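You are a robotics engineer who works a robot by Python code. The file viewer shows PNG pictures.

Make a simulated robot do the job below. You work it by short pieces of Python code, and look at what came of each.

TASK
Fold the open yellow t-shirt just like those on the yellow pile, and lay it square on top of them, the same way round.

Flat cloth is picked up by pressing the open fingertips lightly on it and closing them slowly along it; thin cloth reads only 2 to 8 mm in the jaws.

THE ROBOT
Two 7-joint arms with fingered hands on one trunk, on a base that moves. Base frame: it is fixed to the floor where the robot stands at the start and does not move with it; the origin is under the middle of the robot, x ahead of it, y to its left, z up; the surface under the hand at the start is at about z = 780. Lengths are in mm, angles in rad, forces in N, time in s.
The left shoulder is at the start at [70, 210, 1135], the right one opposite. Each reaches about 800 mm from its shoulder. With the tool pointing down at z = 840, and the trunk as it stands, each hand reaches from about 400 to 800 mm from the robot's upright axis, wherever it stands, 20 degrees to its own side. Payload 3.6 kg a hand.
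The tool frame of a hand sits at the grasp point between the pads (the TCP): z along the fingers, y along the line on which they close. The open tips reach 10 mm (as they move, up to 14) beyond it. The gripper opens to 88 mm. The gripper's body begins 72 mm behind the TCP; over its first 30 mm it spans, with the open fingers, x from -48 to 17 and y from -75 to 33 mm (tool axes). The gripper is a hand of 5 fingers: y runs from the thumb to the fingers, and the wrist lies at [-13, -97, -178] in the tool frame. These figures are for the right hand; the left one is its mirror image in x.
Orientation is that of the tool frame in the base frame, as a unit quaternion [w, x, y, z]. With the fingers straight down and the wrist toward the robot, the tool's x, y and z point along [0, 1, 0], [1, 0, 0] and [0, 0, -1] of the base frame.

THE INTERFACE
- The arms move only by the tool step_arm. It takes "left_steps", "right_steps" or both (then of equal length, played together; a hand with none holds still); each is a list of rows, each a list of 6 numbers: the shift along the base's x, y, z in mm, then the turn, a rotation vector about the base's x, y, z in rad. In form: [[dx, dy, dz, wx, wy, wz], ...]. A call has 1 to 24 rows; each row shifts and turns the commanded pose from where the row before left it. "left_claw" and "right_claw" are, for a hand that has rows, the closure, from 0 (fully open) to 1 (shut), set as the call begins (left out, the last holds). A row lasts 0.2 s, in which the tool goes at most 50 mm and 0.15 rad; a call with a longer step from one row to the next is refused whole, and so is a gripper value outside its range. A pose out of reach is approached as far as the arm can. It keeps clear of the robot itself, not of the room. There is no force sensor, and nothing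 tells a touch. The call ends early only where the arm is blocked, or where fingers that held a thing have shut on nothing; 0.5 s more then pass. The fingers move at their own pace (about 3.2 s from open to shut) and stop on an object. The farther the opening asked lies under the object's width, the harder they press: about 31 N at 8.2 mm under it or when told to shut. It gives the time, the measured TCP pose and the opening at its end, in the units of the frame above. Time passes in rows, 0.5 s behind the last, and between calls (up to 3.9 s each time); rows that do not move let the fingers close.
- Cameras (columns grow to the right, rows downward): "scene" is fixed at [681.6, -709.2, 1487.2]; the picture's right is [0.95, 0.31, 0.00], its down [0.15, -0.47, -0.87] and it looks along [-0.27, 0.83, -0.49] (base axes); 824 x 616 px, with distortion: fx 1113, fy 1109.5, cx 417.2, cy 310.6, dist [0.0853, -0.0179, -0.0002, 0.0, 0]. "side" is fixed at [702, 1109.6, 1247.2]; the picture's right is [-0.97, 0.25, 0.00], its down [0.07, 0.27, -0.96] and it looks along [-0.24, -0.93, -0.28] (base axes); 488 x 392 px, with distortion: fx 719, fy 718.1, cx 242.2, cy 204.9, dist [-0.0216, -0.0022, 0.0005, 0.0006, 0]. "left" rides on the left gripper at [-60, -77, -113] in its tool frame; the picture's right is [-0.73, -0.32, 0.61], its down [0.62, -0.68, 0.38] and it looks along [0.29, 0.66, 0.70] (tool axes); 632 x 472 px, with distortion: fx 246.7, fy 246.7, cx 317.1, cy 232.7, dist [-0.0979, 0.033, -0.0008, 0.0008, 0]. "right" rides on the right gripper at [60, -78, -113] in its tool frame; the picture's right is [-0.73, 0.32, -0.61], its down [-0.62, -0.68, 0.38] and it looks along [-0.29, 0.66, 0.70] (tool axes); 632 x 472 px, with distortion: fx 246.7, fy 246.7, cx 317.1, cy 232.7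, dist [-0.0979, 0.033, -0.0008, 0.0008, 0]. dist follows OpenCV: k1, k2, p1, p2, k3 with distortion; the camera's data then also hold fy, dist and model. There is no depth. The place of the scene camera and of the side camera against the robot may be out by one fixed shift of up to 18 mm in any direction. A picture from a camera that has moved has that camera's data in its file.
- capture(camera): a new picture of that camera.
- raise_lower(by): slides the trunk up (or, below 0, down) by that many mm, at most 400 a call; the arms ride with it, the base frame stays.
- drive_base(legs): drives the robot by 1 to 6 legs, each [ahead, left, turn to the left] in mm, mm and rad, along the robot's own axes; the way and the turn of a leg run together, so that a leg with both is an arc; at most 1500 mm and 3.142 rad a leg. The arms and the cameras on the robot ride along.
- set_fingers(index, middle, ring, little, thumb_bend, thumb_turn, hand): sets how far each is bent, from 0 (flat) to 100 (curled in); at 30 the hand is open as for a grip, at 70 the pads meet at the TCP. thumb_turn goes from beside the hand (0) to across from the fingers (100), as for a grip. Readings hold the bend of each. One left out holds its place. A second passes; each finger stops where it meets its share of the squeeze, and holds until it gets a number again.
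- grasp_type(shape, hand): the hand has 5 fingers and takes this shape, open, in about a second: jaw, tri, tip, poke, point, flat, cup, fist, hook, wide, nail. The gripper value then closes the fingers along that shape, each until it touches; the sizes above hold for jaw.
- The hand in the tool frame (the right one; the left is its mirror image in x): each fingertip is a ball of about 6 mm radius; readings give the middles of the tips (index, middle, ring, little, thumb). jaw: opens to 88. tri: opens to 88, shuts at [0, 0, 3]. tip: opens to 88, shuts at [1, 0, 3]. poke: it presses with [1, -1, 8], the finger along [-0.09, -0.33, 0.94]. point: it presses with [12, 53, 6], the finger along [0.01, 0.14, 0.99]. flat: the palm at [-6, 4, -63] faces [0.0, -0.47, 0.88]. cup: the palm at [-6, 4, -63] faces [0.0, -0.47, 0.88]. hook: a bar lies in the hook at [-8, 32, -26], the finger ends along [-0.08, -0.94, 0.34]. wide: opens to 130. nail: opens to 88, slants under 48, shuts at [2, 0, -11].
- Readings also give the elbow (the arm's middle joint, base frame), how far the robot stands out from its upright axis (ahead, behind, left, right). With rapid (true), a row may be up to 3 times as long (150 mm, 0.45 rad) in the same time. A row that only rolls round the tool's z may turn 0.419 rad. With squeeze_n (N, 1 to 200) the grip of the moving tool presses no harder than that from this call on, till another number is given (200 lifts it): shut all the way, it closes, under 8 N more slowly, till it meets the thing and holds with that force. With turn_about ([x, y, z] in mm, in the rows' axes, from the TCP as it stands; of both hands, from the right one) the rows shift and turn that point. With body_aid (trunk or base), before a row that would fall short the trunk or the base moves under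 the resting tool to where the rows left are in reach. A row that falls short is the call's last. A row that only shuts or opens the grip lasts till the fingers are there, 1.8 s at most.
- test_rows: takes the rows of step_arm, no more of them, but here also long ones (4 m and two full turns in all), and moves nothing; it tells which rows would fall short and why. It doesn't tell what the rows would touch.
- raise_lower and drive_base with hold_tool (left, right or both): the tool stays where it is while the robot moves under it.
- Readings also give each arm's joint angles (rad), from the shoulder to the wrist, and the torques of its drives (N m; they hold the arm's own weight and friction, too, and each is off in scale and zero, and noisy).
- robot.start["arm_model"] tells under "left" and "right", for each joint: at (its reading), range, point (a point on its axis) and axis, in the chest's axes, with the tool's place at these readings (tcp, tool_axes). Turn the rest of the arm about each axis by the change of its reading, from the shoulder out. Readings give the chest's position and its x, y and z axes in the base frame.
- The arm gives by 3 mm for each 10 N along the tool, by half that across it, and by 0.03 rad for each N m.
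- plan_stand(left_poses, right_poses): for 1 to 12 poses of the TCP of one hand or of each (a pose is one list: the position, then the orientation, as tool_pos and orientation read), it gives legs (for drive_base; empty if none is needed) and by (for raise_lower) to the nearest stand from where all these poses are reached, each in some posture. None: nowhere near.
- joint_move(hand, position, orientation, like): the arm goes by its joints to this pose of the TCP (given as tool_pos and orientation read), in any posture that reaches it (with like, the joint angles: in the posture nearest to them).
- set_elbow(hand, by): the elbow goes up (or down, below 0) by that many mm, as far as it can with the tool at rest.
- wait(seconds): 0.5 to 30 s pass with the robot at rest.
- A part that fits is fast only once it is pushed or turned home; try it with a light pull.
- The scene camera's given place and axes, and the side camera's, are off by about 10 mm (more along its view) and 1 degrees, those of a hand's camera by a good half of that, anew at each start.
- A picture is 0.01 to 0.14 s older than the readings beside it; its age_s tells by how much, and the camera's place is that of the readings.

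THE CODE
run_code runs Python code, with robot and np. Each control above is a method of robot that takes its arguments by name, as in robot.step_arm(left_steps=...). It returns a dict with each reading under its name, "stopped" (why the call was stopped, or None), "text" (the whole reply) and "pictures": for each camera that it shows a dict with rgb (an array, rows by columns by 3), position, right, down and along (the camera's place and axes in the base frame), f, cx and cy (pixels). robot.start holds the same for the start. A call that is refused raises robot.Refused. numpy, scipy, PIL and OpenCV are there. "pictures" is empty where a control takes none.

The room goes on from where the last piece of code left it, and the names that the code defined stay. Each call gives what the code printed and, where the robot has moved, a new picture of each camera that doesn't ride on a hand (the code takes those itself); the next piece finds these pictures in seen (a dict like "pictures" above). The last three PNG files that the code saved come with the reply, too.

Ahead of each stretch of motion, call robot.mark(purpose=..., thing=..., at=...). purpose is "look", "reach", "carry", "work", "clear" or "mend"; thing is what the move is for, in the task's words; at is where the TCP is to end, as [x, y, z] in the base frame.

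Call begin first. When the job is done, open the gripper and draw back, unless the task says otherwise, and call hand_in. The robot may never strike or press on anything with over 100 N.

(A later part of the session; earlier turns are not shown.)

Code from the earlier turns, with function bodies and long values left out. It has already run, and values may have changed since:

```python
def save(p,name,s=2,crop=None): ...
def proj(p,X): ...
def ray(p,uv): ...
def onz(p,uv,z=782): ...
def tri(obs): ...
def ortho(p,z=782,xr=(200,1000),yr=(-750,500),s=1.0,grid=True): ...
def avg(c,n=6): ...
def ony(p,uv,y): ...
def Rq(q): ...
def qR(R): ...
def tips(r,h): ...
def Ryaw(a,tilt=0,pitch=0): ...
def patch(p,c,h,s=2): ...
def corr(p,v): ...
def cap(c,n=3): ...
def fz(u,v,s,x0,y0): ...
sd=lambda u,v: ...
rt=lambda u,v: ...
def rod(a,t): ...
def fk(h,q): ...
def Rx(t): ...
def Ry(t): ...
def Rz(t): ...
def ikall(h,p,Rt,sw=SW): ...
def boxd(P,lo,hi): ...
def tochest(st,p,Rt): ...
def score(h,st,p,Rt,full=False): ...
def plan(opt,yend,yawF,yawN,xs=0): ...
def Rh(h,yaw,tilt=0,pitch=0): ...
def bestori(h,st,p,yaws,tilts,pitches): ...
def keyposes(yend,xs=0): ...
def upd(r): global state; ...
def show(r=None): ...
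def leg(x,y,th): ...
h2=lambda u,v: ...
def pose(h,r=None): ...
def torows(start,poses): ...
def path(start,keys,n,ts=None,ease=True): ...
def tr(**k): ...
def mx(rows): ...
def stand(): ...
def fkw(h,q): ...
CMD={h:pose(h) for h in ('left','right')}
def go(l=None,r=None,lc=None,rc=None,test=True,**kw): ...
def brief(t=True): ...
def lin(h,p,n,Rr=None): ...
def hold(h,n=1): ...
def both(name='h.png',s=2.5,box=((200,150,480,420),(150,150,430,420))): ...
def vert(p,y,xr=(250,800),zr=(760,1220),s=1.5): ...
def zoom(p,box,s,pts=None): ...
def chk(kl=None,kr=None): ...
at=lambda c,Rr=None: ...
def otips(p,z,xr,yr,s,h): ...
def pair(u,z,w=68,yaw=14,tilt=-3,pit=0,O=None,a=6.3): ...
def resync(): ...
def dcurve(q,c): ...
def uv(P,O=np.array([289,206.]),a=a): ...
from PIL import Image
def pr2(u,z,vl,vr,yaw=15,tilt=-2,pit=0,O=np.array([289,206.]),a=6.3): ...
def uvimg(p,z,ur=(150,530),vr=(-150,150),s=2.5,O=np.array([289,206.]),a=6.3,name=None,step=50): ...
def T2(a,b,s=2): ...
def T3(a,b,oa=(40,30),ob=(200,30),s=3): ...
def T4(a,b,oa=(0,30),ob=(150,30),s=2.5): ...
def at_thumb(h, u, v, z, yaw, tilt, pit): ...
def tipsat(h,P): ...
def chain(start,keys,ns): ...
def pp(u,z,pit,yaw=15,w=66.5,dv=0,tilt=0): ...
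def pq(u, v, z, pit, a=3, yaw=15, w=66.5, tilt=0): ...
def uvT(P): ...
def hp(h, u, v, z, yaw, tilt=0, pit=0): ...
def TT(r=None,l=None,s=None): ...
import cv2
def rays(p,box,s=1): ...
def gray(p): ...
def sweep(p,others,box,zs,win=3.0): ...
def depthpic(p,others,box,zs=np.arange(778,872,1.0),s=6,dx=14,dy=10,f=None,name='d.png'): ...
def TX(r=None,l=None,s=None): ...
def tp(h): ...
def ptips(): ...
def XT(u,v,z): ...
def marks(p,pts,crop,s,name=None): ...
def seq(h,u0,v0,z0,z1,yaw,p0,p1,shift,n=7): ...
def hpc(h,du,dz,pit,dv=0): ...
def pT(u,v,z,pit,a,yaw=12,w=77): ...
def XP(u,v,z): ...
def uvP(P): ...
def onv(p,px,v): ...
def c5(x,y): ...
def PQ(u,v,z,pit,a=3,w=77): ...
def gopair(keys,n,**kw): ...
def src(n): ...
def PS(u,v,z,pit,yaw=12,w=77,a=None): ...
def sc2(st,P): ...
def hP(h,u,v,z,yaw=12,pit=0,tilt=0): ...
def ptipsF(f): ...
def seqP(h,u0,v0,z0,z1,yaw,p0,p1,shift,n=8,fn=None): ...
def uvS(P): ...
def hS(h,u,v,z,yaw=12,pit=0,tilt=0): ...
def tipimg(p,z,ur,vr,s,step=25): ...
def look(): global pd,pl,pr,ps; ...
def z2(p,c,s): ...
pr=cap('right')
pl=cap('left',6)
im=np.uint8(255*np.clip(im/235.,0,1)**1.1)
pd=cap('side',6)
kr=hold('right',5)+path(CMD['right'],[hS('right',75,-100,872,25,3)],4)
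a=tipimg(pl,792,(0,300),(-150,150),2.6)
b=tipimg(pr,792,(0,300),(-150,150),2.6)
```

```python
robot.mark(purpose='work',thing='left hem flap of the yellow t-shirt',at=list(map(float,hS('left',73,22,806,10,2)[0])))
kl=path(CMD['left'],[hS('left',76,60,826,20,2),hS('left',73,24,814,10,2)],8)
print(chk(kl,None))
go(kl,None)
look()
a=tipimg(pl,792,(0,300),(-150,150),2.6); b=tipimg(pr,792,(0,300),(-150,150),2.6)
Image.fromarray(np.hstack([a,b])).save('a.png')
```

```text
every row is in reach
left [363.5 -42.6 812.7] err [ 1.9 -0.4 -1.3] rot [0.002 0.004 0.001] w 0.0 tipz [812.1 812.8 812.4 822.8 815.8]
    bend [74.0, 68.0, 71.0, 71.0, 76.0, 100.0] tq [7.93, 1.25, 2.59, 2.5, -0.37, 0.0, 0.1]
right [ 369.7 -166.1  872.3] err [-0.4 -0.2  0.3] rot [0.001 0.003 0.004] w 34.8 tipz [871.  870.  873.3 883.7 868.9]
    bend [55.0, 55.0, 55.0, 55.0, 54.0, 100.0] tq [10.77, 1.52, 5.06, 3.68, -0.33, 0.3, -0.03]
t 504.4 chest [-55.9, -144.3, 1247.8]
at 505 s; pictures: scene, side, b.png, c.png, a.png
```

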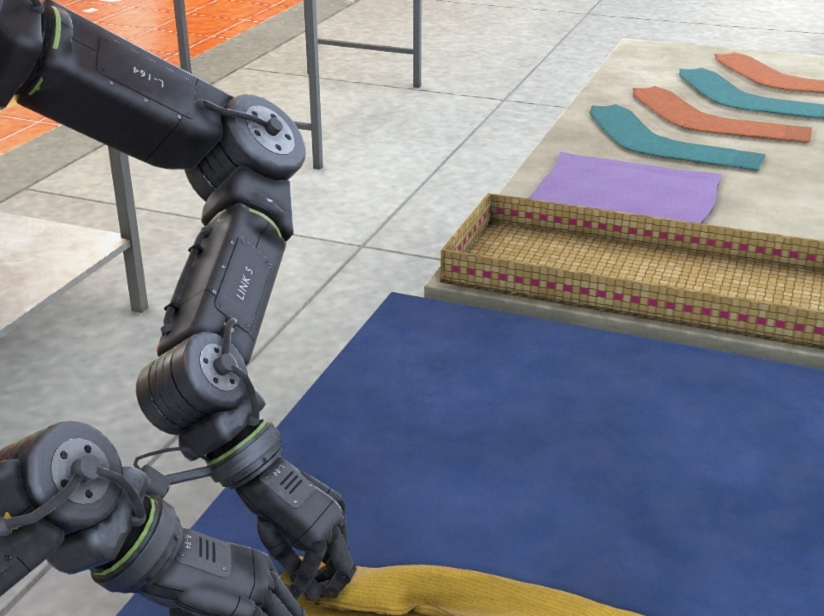

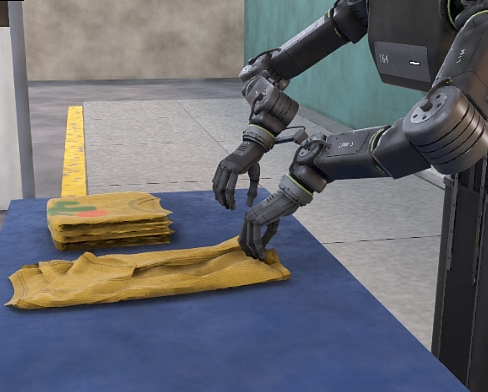

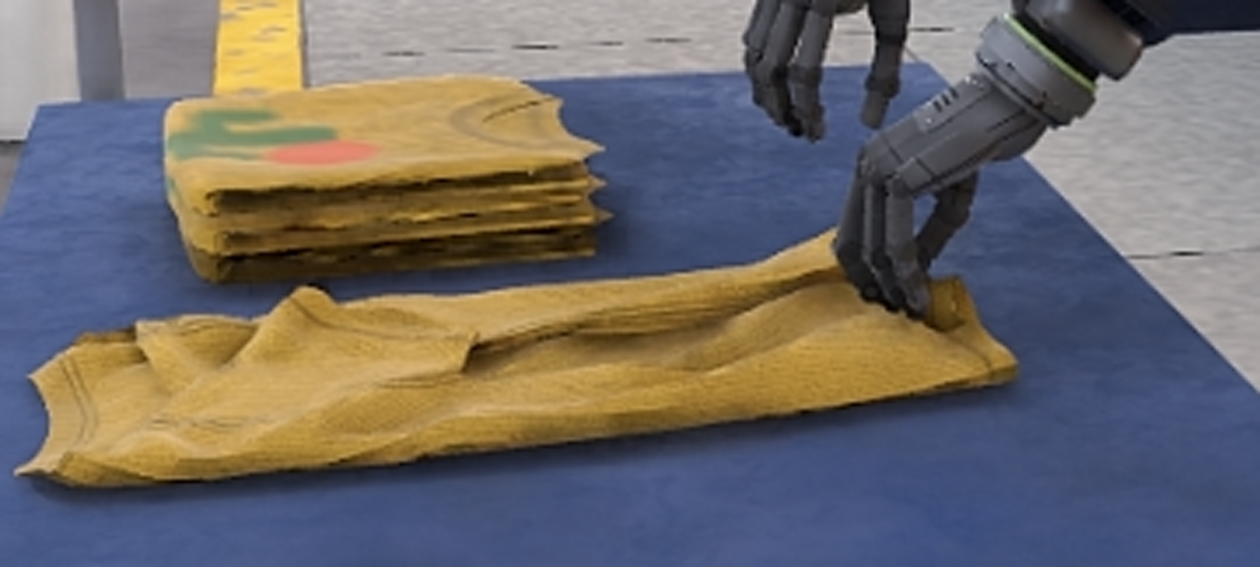

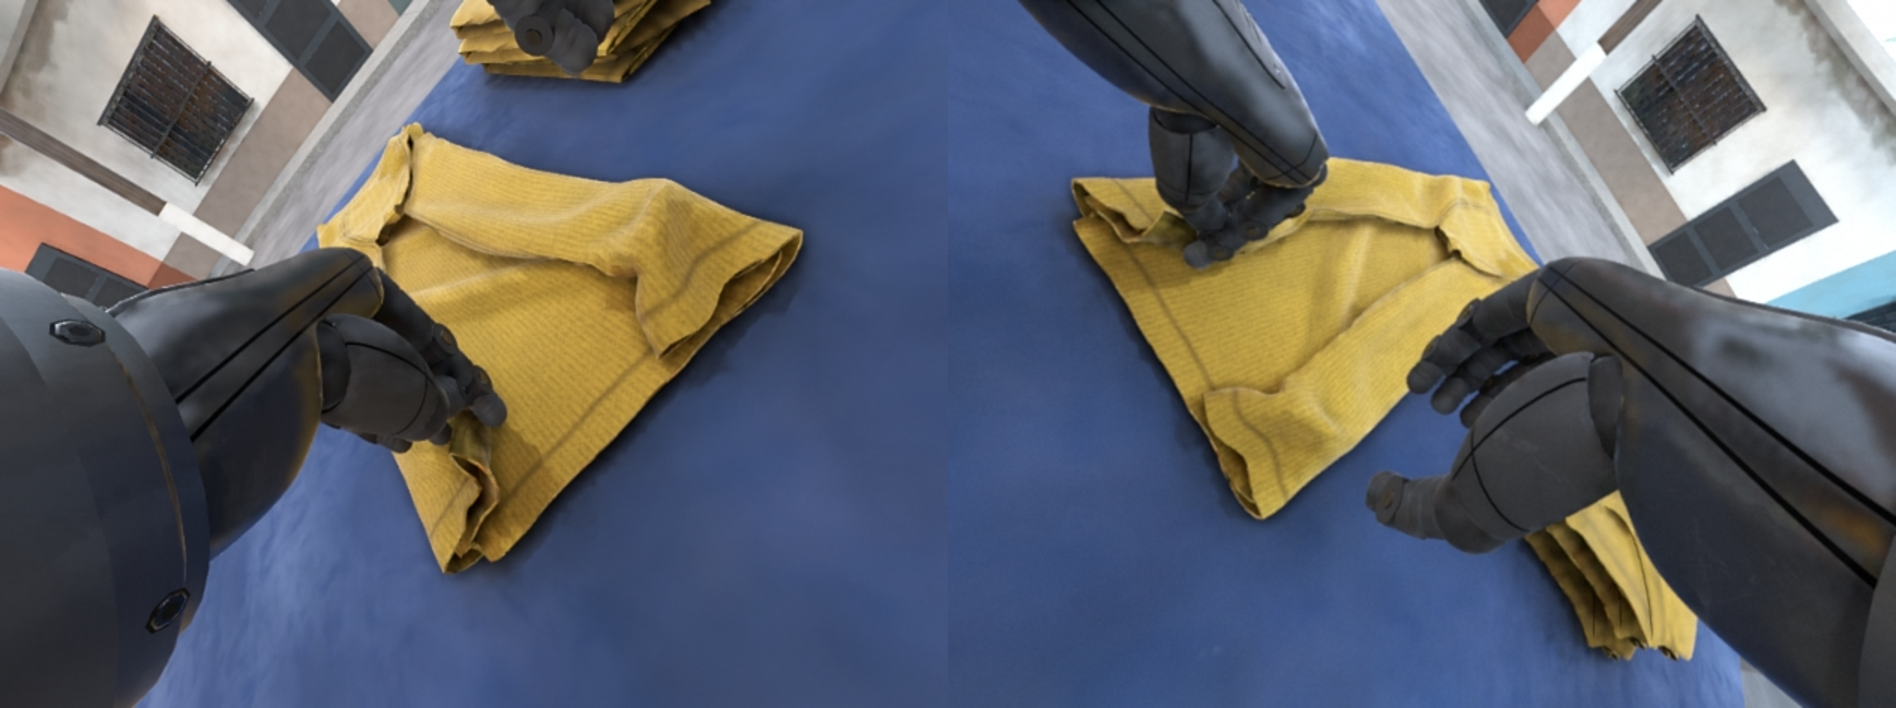

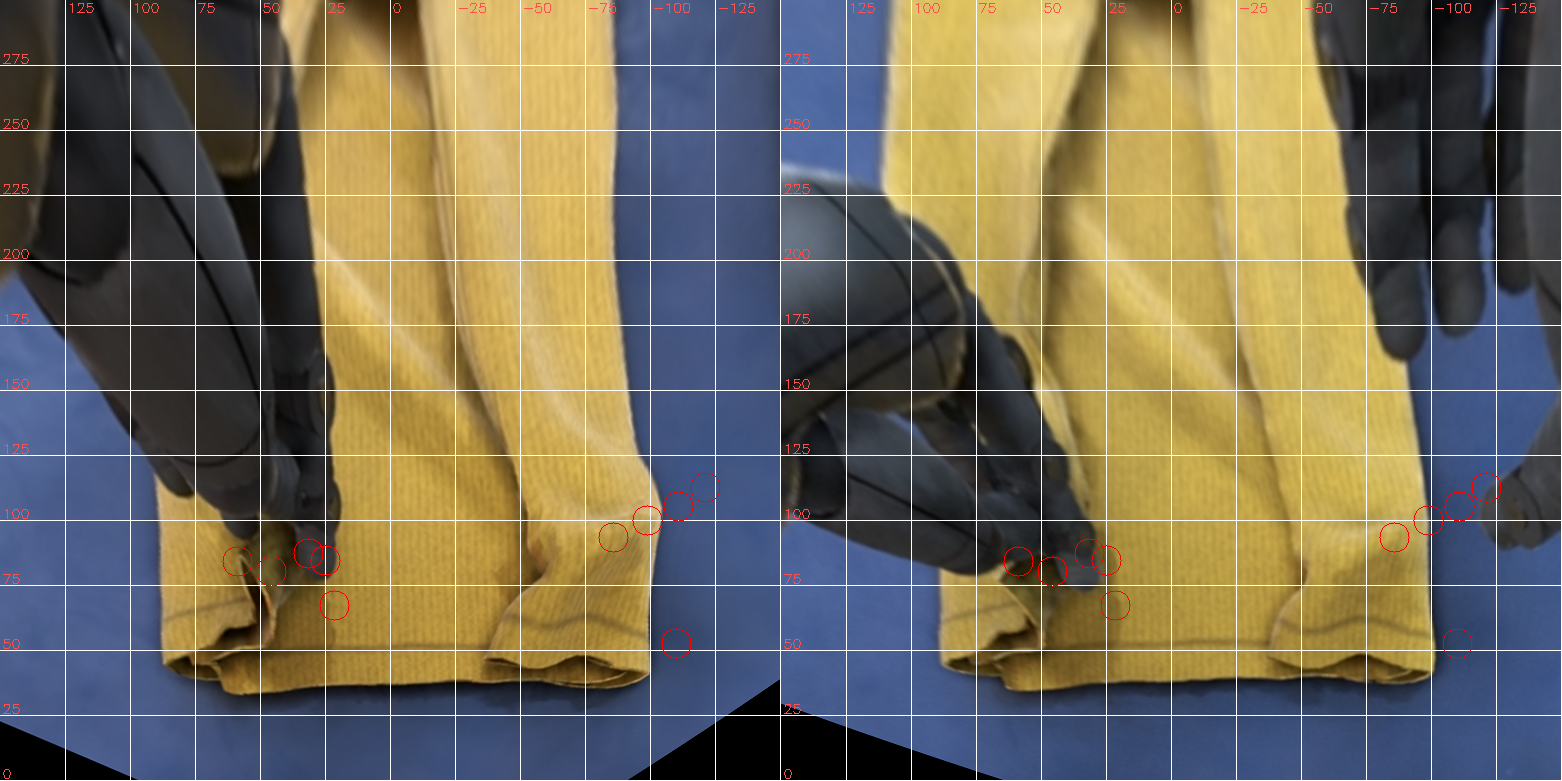

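```python
kl=path(CMD['left'],[hS('left',68,14,805,10,2)],3)
go(kl,None)
robot.mark(purpose='clear',thing='left hem flap of the yellow t-shirt',at=list(map(float,hS('left',60,70,860,15,5)[0])))
kl=hold('left',5)+path(CMD['left'],[hS('left',66,14,832,10,2)],3,ease=False)
go(kl,None,lc=0.6)
pl=cap('left');pr=cap('right')
Image.fromarray(np.hstack([np.uint8(pl['rgb']),np.uint8(pr['rgb'])])).resize((1896,708),Image.BICUBIC).save('c.png')
```

```text
left [359.  -52.9 803.6] err [ 1.8 -0.4 -1.4] rot [0.002 0.004 0.001] w 1.0 tipz [803.  803.7 803.3 813.7 806.7]
    bend [74.0, 68.0, 71.0, 71.0, 76.0, 100.0] tq [7.91, 1.61, 2.54, 2.85, -0.37, 0.25, 0.07]
right [ 369.8 -166.1  872.3] err [-0.3 -0.2  0.3] rot [0.001 0.003 0.004] w 34.8 tipz [871.  870.  873.3 883.7 868.9]
    bend [55.0, 55.0, 55.0, 55.0, 54.0, 100.0] tq [10.47, 1.15, 5.17, 3.78, -0.39, 0.3, 0.02]
t 505.7 chest [-55.9, -144.3, 1247.8]
left [356.7 -52.9 830.2] err [ 1.5 -0.3 -1.8] rot [0.002 0.004 0.001] w 35.2 tipz [828.1 828.8 831.6 840.4 827. ]
    bend [54.0, 54.0, 54.0, 54.0, 54.0, 100.0] tq [8.49, 1.65, 2.73, 2.87, -0.31, 0.02, 0.06]
right [ 369.8 -166.1  872.2] err [-0.3 -0.2  0.2] rot [0.001 0.003 0.004] w 34.8 tipz [870.9 869.9 873.2 883.6 868.8]
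    bend [55.0, 55.0, 55.0, 55.0, 54.0, 100.0] tq [9.77, 1.1, 4.96, 4.03, -0.4, 0.21, -0.01]
t 509.3 chest [-55.9, -144.3, 1247.8]
at 509 s; pictures: scene, side, c.png
```

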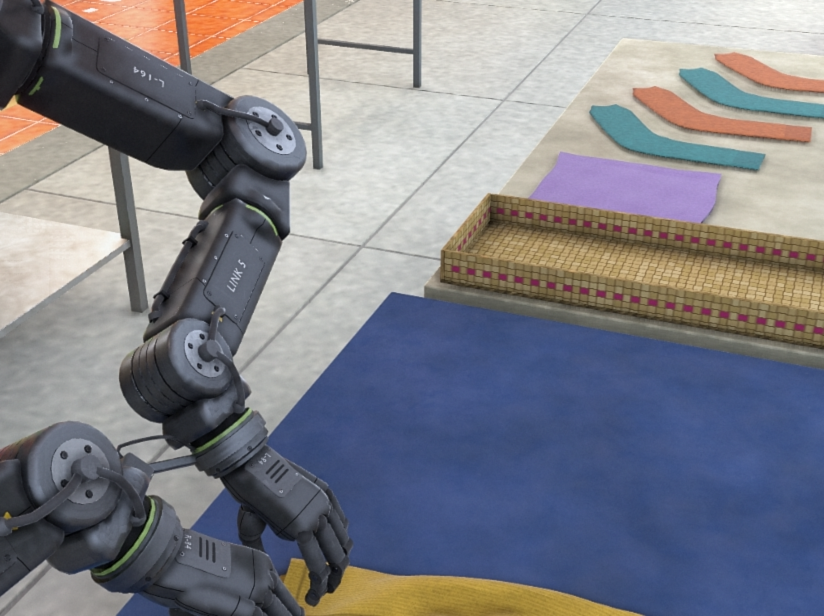

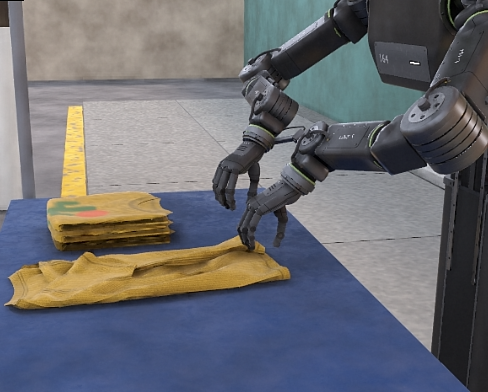

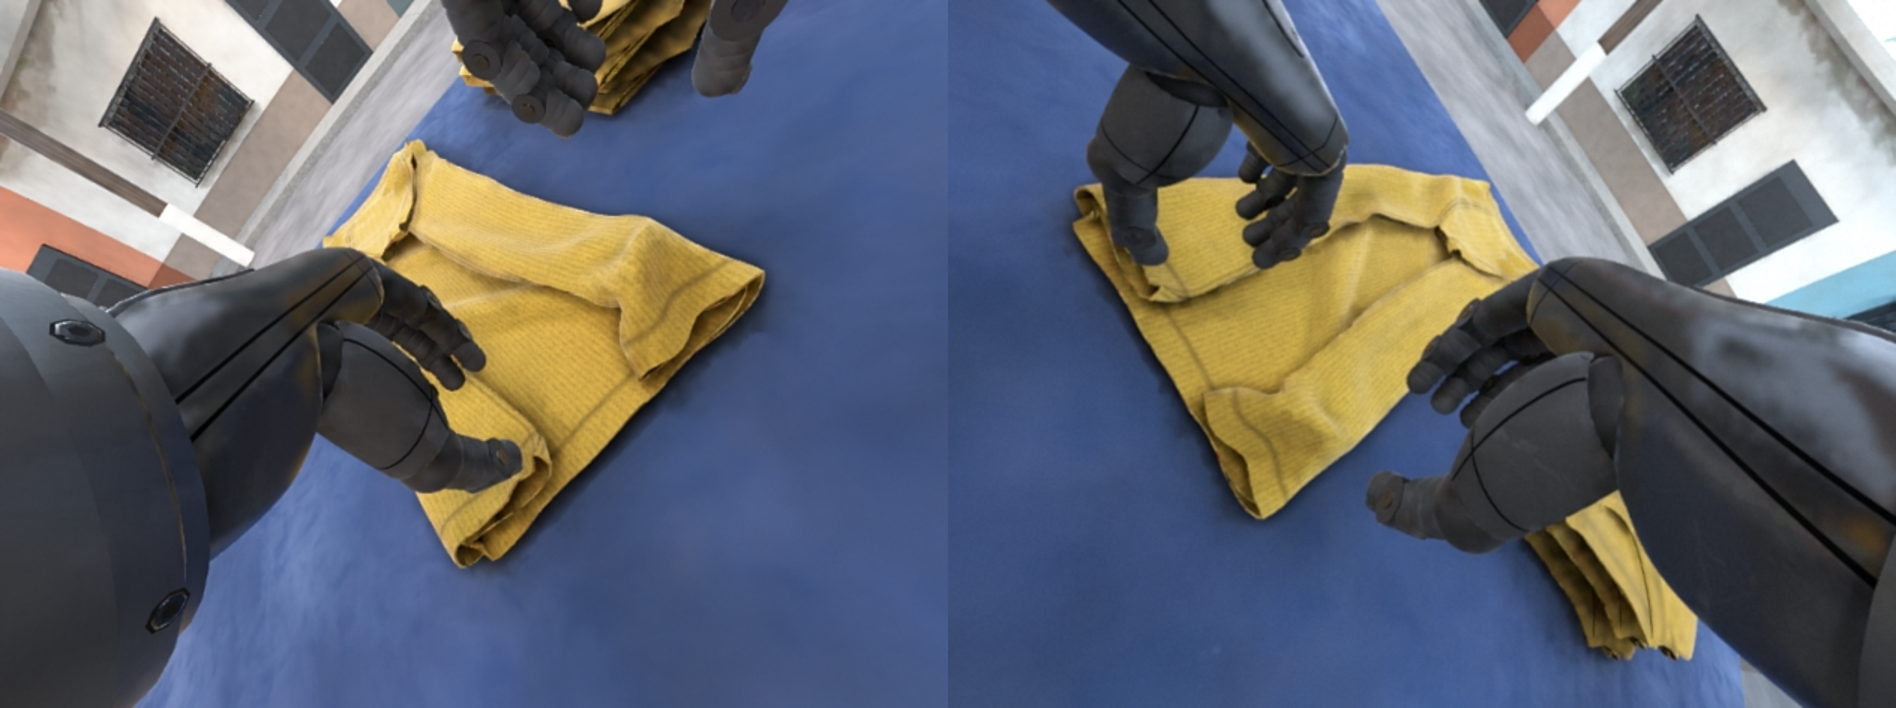

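```python
robot.mark(purpose='reach',thing='hem of the yellow t-shirt',at=list(map(float,hS('left',45,58,792,16,8)[0])))
kl=path(CMD['left'],[hS('left',48,60,850,16,8)],6)
kr=path(CMD['right'],[hS('right',48,-74,850,16,8)],6)
print(chk(kl,kr))
go(kl,kr,lc=0.48,rc=0.48)
look()
a=tipimg(pl,790,(0,300),(-150,150),2.6); b=tipimg(pr,790,(0,300),(-150,150),2.6)
Image.fromarray(np.hstack([a,b])).save('a.png')
ptipsF(uvS)
```

```text
every row is in reach
left [336.6  -7.6 848.5] err [ 1.8 -0.  -1.5] rot [ 0.001  0.004 -0.002] w 44.0 tipz [849.7 849.4 853.  862.6 841.1]
    bend [50.0, 49.0, 49.0, 49.0, 50.0, 100.0] tq [6.61, 2.5, 2.02, 2.94, -0.42, 0.25, 0.09]
right [ 341.3 -141.4  850.1] err [-0.5 -0.   0.1] rot [ 0.001  0.003 -0.001] w 44.5 tipz [850.6 850.8 854.4 864.1 844.5]
    bend [50.0, 49.0, 50.0, 50.0, 50.0, 100.0] tq [8.53, -0.52, 4.08, 4.13, -0.53, 0.08, 0.07]
t 511.0 chest [-56.2, -143.8, 1247.2]
left [(76.2, 47.4, 849.7), (79.9, 60.4, 849.4), (84.3, 74.4, 853.0), (87.9, 85.7, 862.6), (21.8, 67.8, 841.1)]
right [(73.2, -61.7, 850.6), (77.6, -76.2, 850.8), (81.0, -88.3, 854.4), (84.2, -100.9, 864.1), (20.2, -81.7, 844.5)]
at 511 s; pictures: scene, side, b.png, c.png, a.png
```

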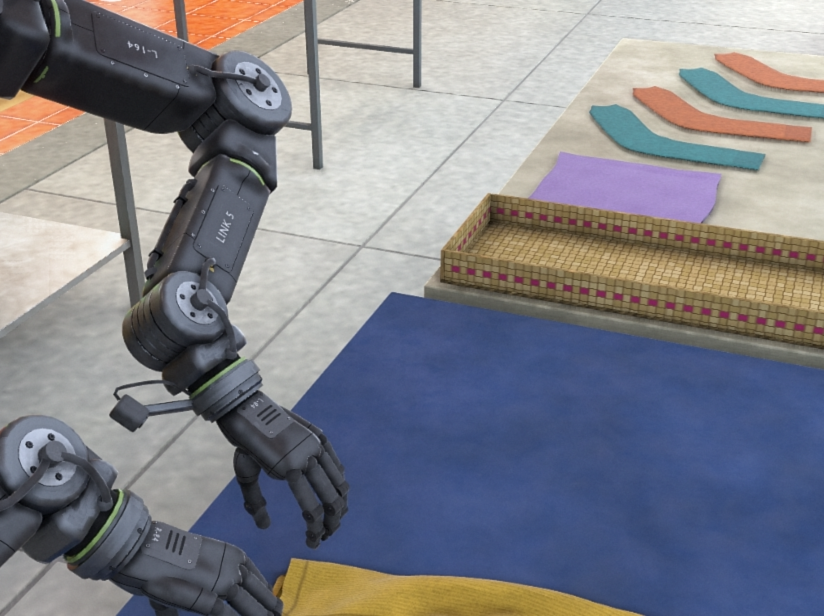

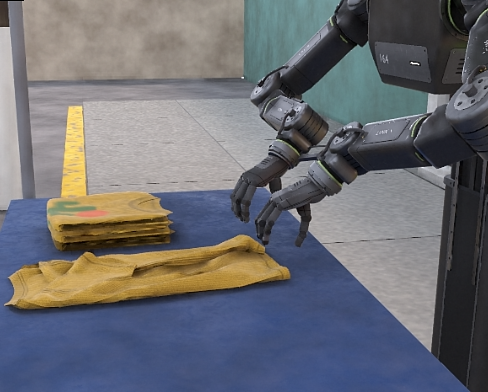

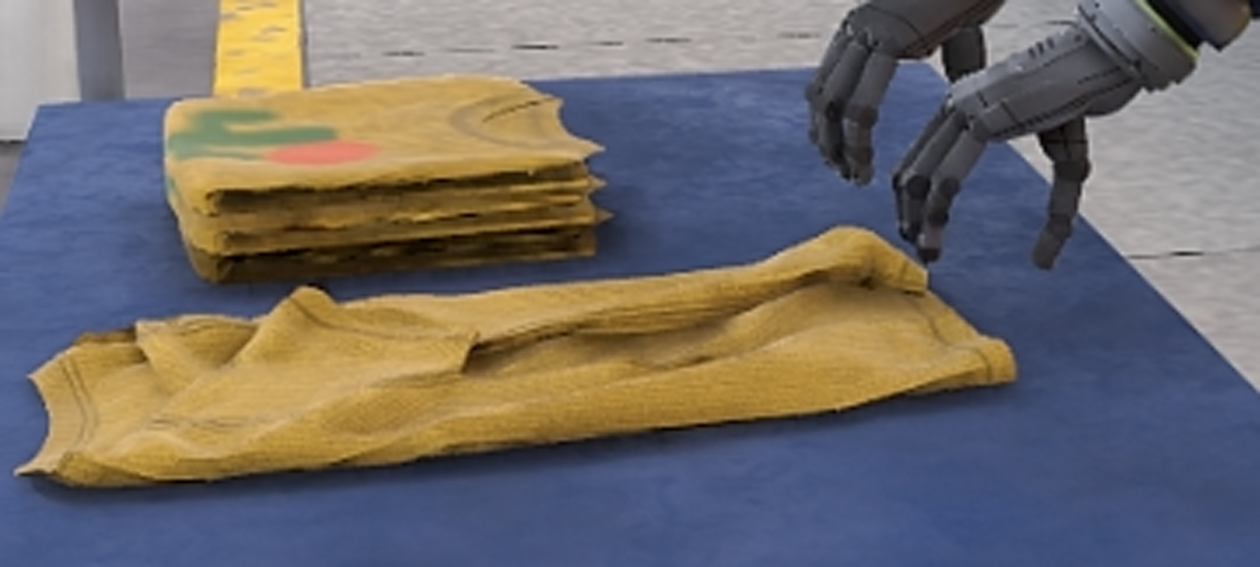

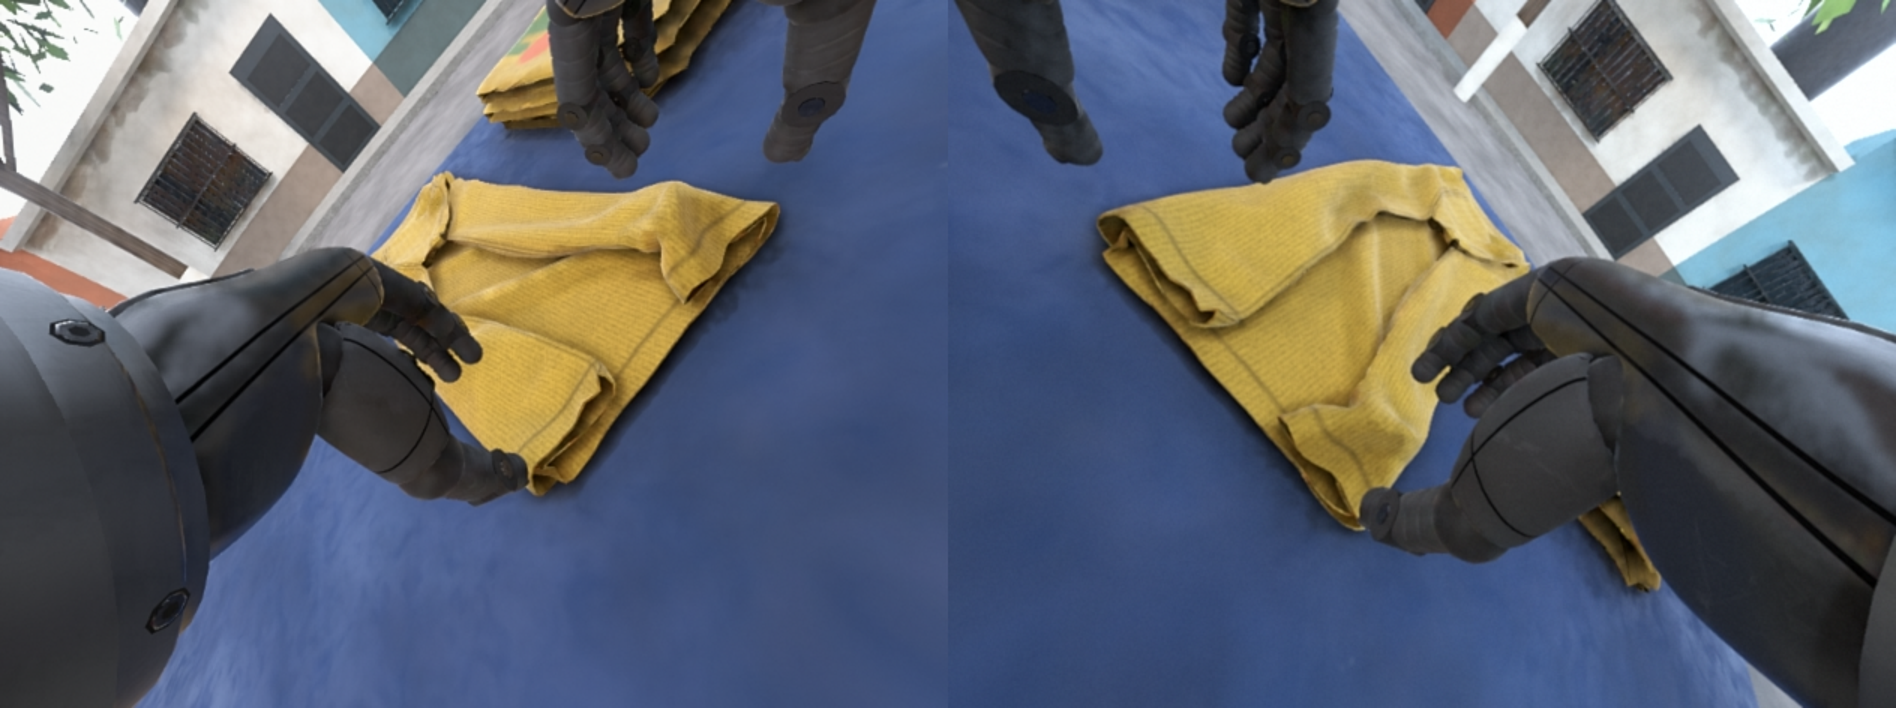

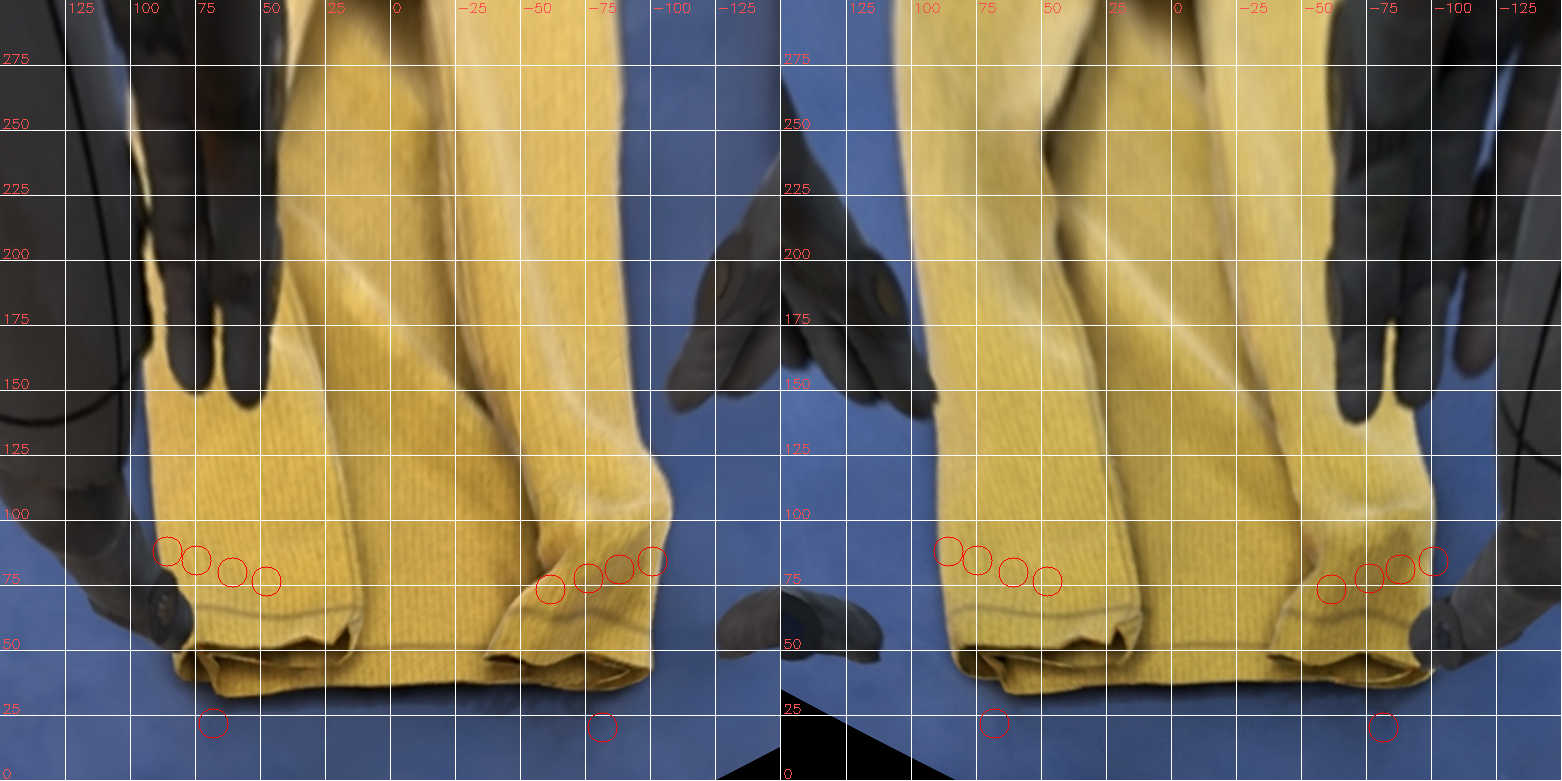

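```python
kl=path(CMD['left'],[hS('left',43,65,815,14,5),hS('left',43,65,792,14,5)],6)
kr=path(CMD['right'],[hS('right',44,-80,815,14,5.5),hS('right',44,-80,789.7,14,5.5)],6)
go(kl,kr)
ptipsF(uvS)
pl=cap('left');pr=cap('right')
Image.fromarray(np.hstack([z2(pl,(250,190,450,370),4),z2(pr,(180,190,380,370),4)])).save('a.png')
Image.fromarray(np.hstack([z2(pr,(30,20,290,220),3.3),z2(pl,(340,20,600,220),3.3)])).save('b.png')
```

```text
left [330.9  -3.1 792.1] err [ 1.4 -0.3  0.1] rot [-0.001  0.003 -0.004] w 44.2 tipz [791.8 791.5 795.  804.6 788.1]
    bend [50.0, 50.0, 49.0, 49.0, 51.0, 100.0] tq [6.65, 2.15, 1.4, 2.21, -0.12, 0.12, 0.06]
right [ 338.1 -147.2  792.6] err [-0.   0.4  2.9] rot [ 0.003 -0.001  0.003] w 45.0 tipz [792.1 792.1 795.7 805.5 788.1]
    bend [49.0, 49.0, 50.0, 50.0, 50.0, 100.0] tq [7.12, 0.04, 2.37, 2.71, 0.19, 0.01, -0.13]
t 512.8 chest [-57.3, -144.0, 1247.2]
left [(71.1, 53.0, 791.8), (73.5, 66.7, 791.5), (78.6, 80.2, 795.0), (82.3, 91.6, 804.6), (16.0, 71.5, 788.1)]
right [(71.3, -68.1, 792.1), (74.1, -82.7, 792.1), (77.2, -95.0, 795.7), (80.4, -107.5, 805.5), (16.2, -86.5, 788.1)]
at 513 s; pictures: scene, side, a.png, b.png
```

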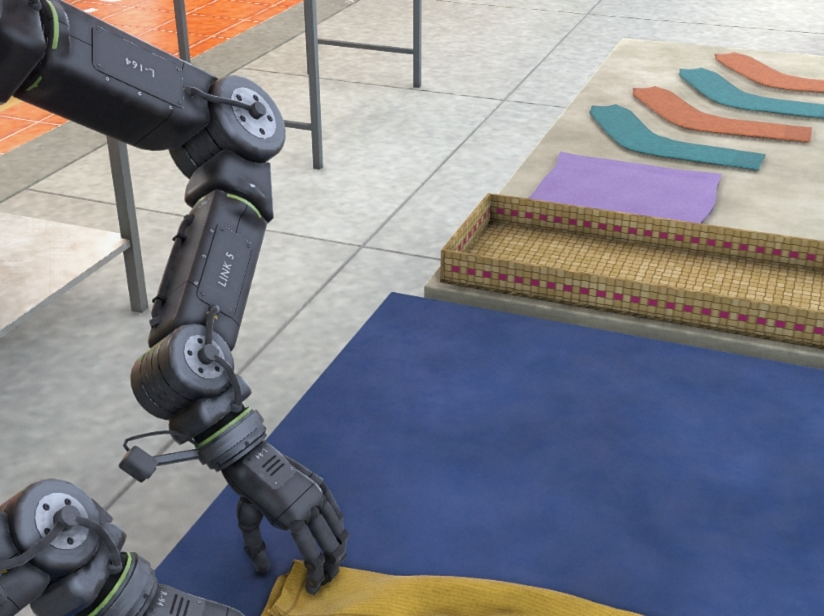

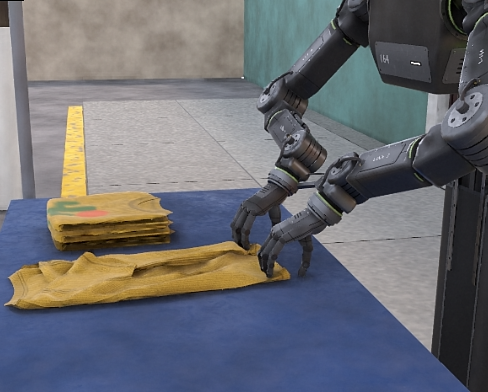

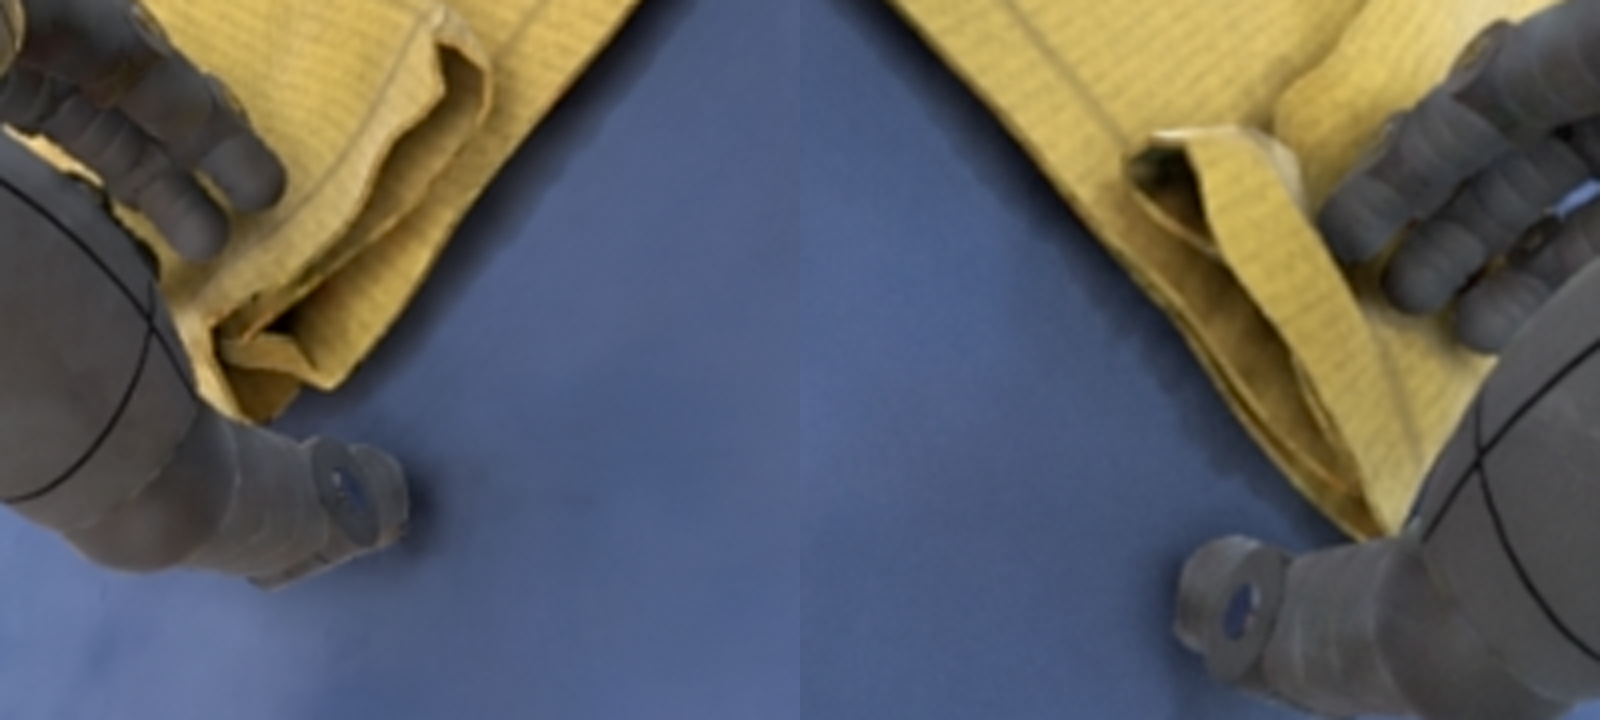

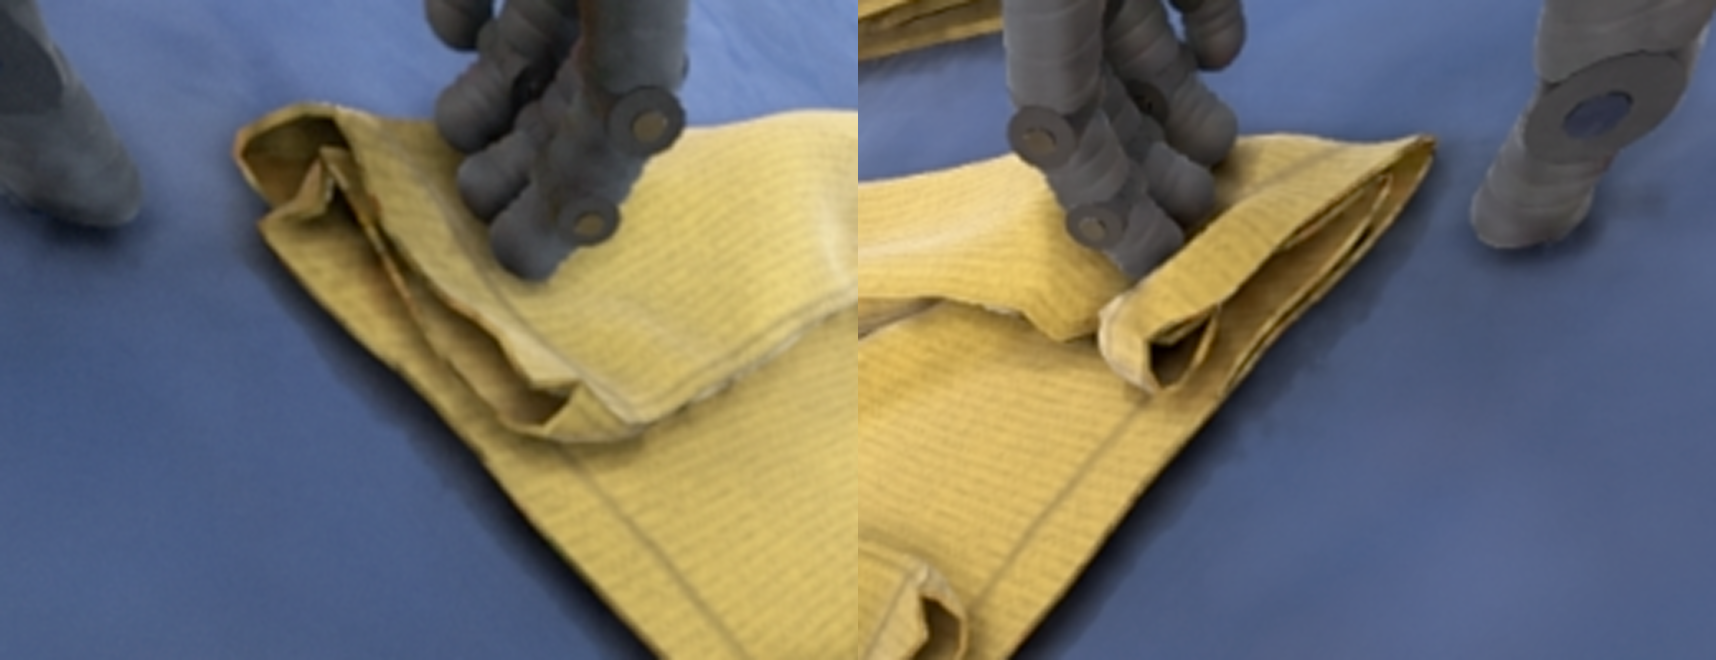

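```python
Ls=seqP('left',43,65,791.5,791,14,5,14,19,n=8,fn=hS);Rs=seqP('right',44,-80,789.7,789.5,14,5.5,14,19,n=8,fn=hS)
robot.mark(purpose='reach',thing='hem of the yellow t-shirt',at=np.round(Ls[-1][0]).tolist())
go(l=Ls,r=Rs,lc=1,rc=1)
ptipsF(uvS)
robot.mark(purpose='work',thing='hem half of the yellow t-shirt',at=list(map(float,hS('left',70,62,838,14,15)[0])))
kl=path(CMD['left'],[hS('left',63,60.5,808,14,14),hS('left',68,61,838,14,15)],5)
kr=path(CMD['right'],[hS('right',63,-75.5,808,14,14),hS('right',68,-75,838,14,15)],5)
go(kl,kr)
pl=cap('left');pr=cap('right')
Image.fromarray(np.hstack([z2(pl,(250,190,450,400),4),z2(pr,(180,190,380,400),4)])).save('a.png')
Image.fromarray(np.hstack([z2(pr,(30,20,290,260),3.3),z2(pl,(340,20,600,260),3.3)])).save('b.png')
pd=cap('side');save(pd,'c.png',7,(140,190,330,310))
```

```text
left [347.5  -6.3 792.8] err [-0.7  0.2  1.8] rot [-0.001  0.014  0.003] w 0.0 tipz [790.5 790.  790.9 802.6 788.4]
    bend [73.0, 74.0, 72.0, 72.0, 60.0, 100.0] tq [6.12, 2.44, 1.76, 0.69, -0.24, -0.13, 0.04]
right [ 354.1 -141.4  793.1] err [-2.2  0.6  3.6] rot [0.005 0.01  0.003] w 0.0 tipz [791.7 791.3 792.5 802.2 787.8]
    bend [74.0, 74.0, 72.0, 72.0, 60.0, 100.0] tq [7.12, 1.75, 2.33, 2.14, 0.0, -0.37, -0.17]
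t 515.7 chest [-59.3, -143.8, 1246.8]
left [(55.2, 57.6, 790.5), (56.2, 70.8, 790.0), (64.2, 84.2, 790.9), (66.7, 95.3, 802.6), (44.0, 64.2, 788.4)]
right [(53.1, -72.9, 791.7), (56.3, -83.9, 791.3), (65.2, -97.1, 792.5), (66.5, -110.0, 802.2), (44.8, -79.0, 787.8)]
left [356.2  -5.9 837.5] err [ 1.5 -0.4 -0.5] rot [-0.002  0.004  0.003] w 0.0 tipz [835.8 834.3 835.6 847.2 832.8]
    bend [72.0, 74.0, 72.0, 72.0, 60.0, 100.0] tq [7.13, 2.56, 2.33, 2.86, -0.35, -0.02, 0.06]
right [ 361.8 -141.8  838.4] err [-0.  -0.5  0.4] rot [0.006 0.007 0.001] w 0.0 tipz [837.4 835.7 837.8 847.4 833.7]
    bend [73.0, 74.0, 72.0, 72.0, 60.0, 100.0] tq [9.07, 0.69, 4.32, 5.0, -0.52, 0.15, -0.03]
t 517.4 chest [-56.3, -143.8, 1247.4]
at 518 s; pictures: scene, side, a.png, b.png, c.png
```

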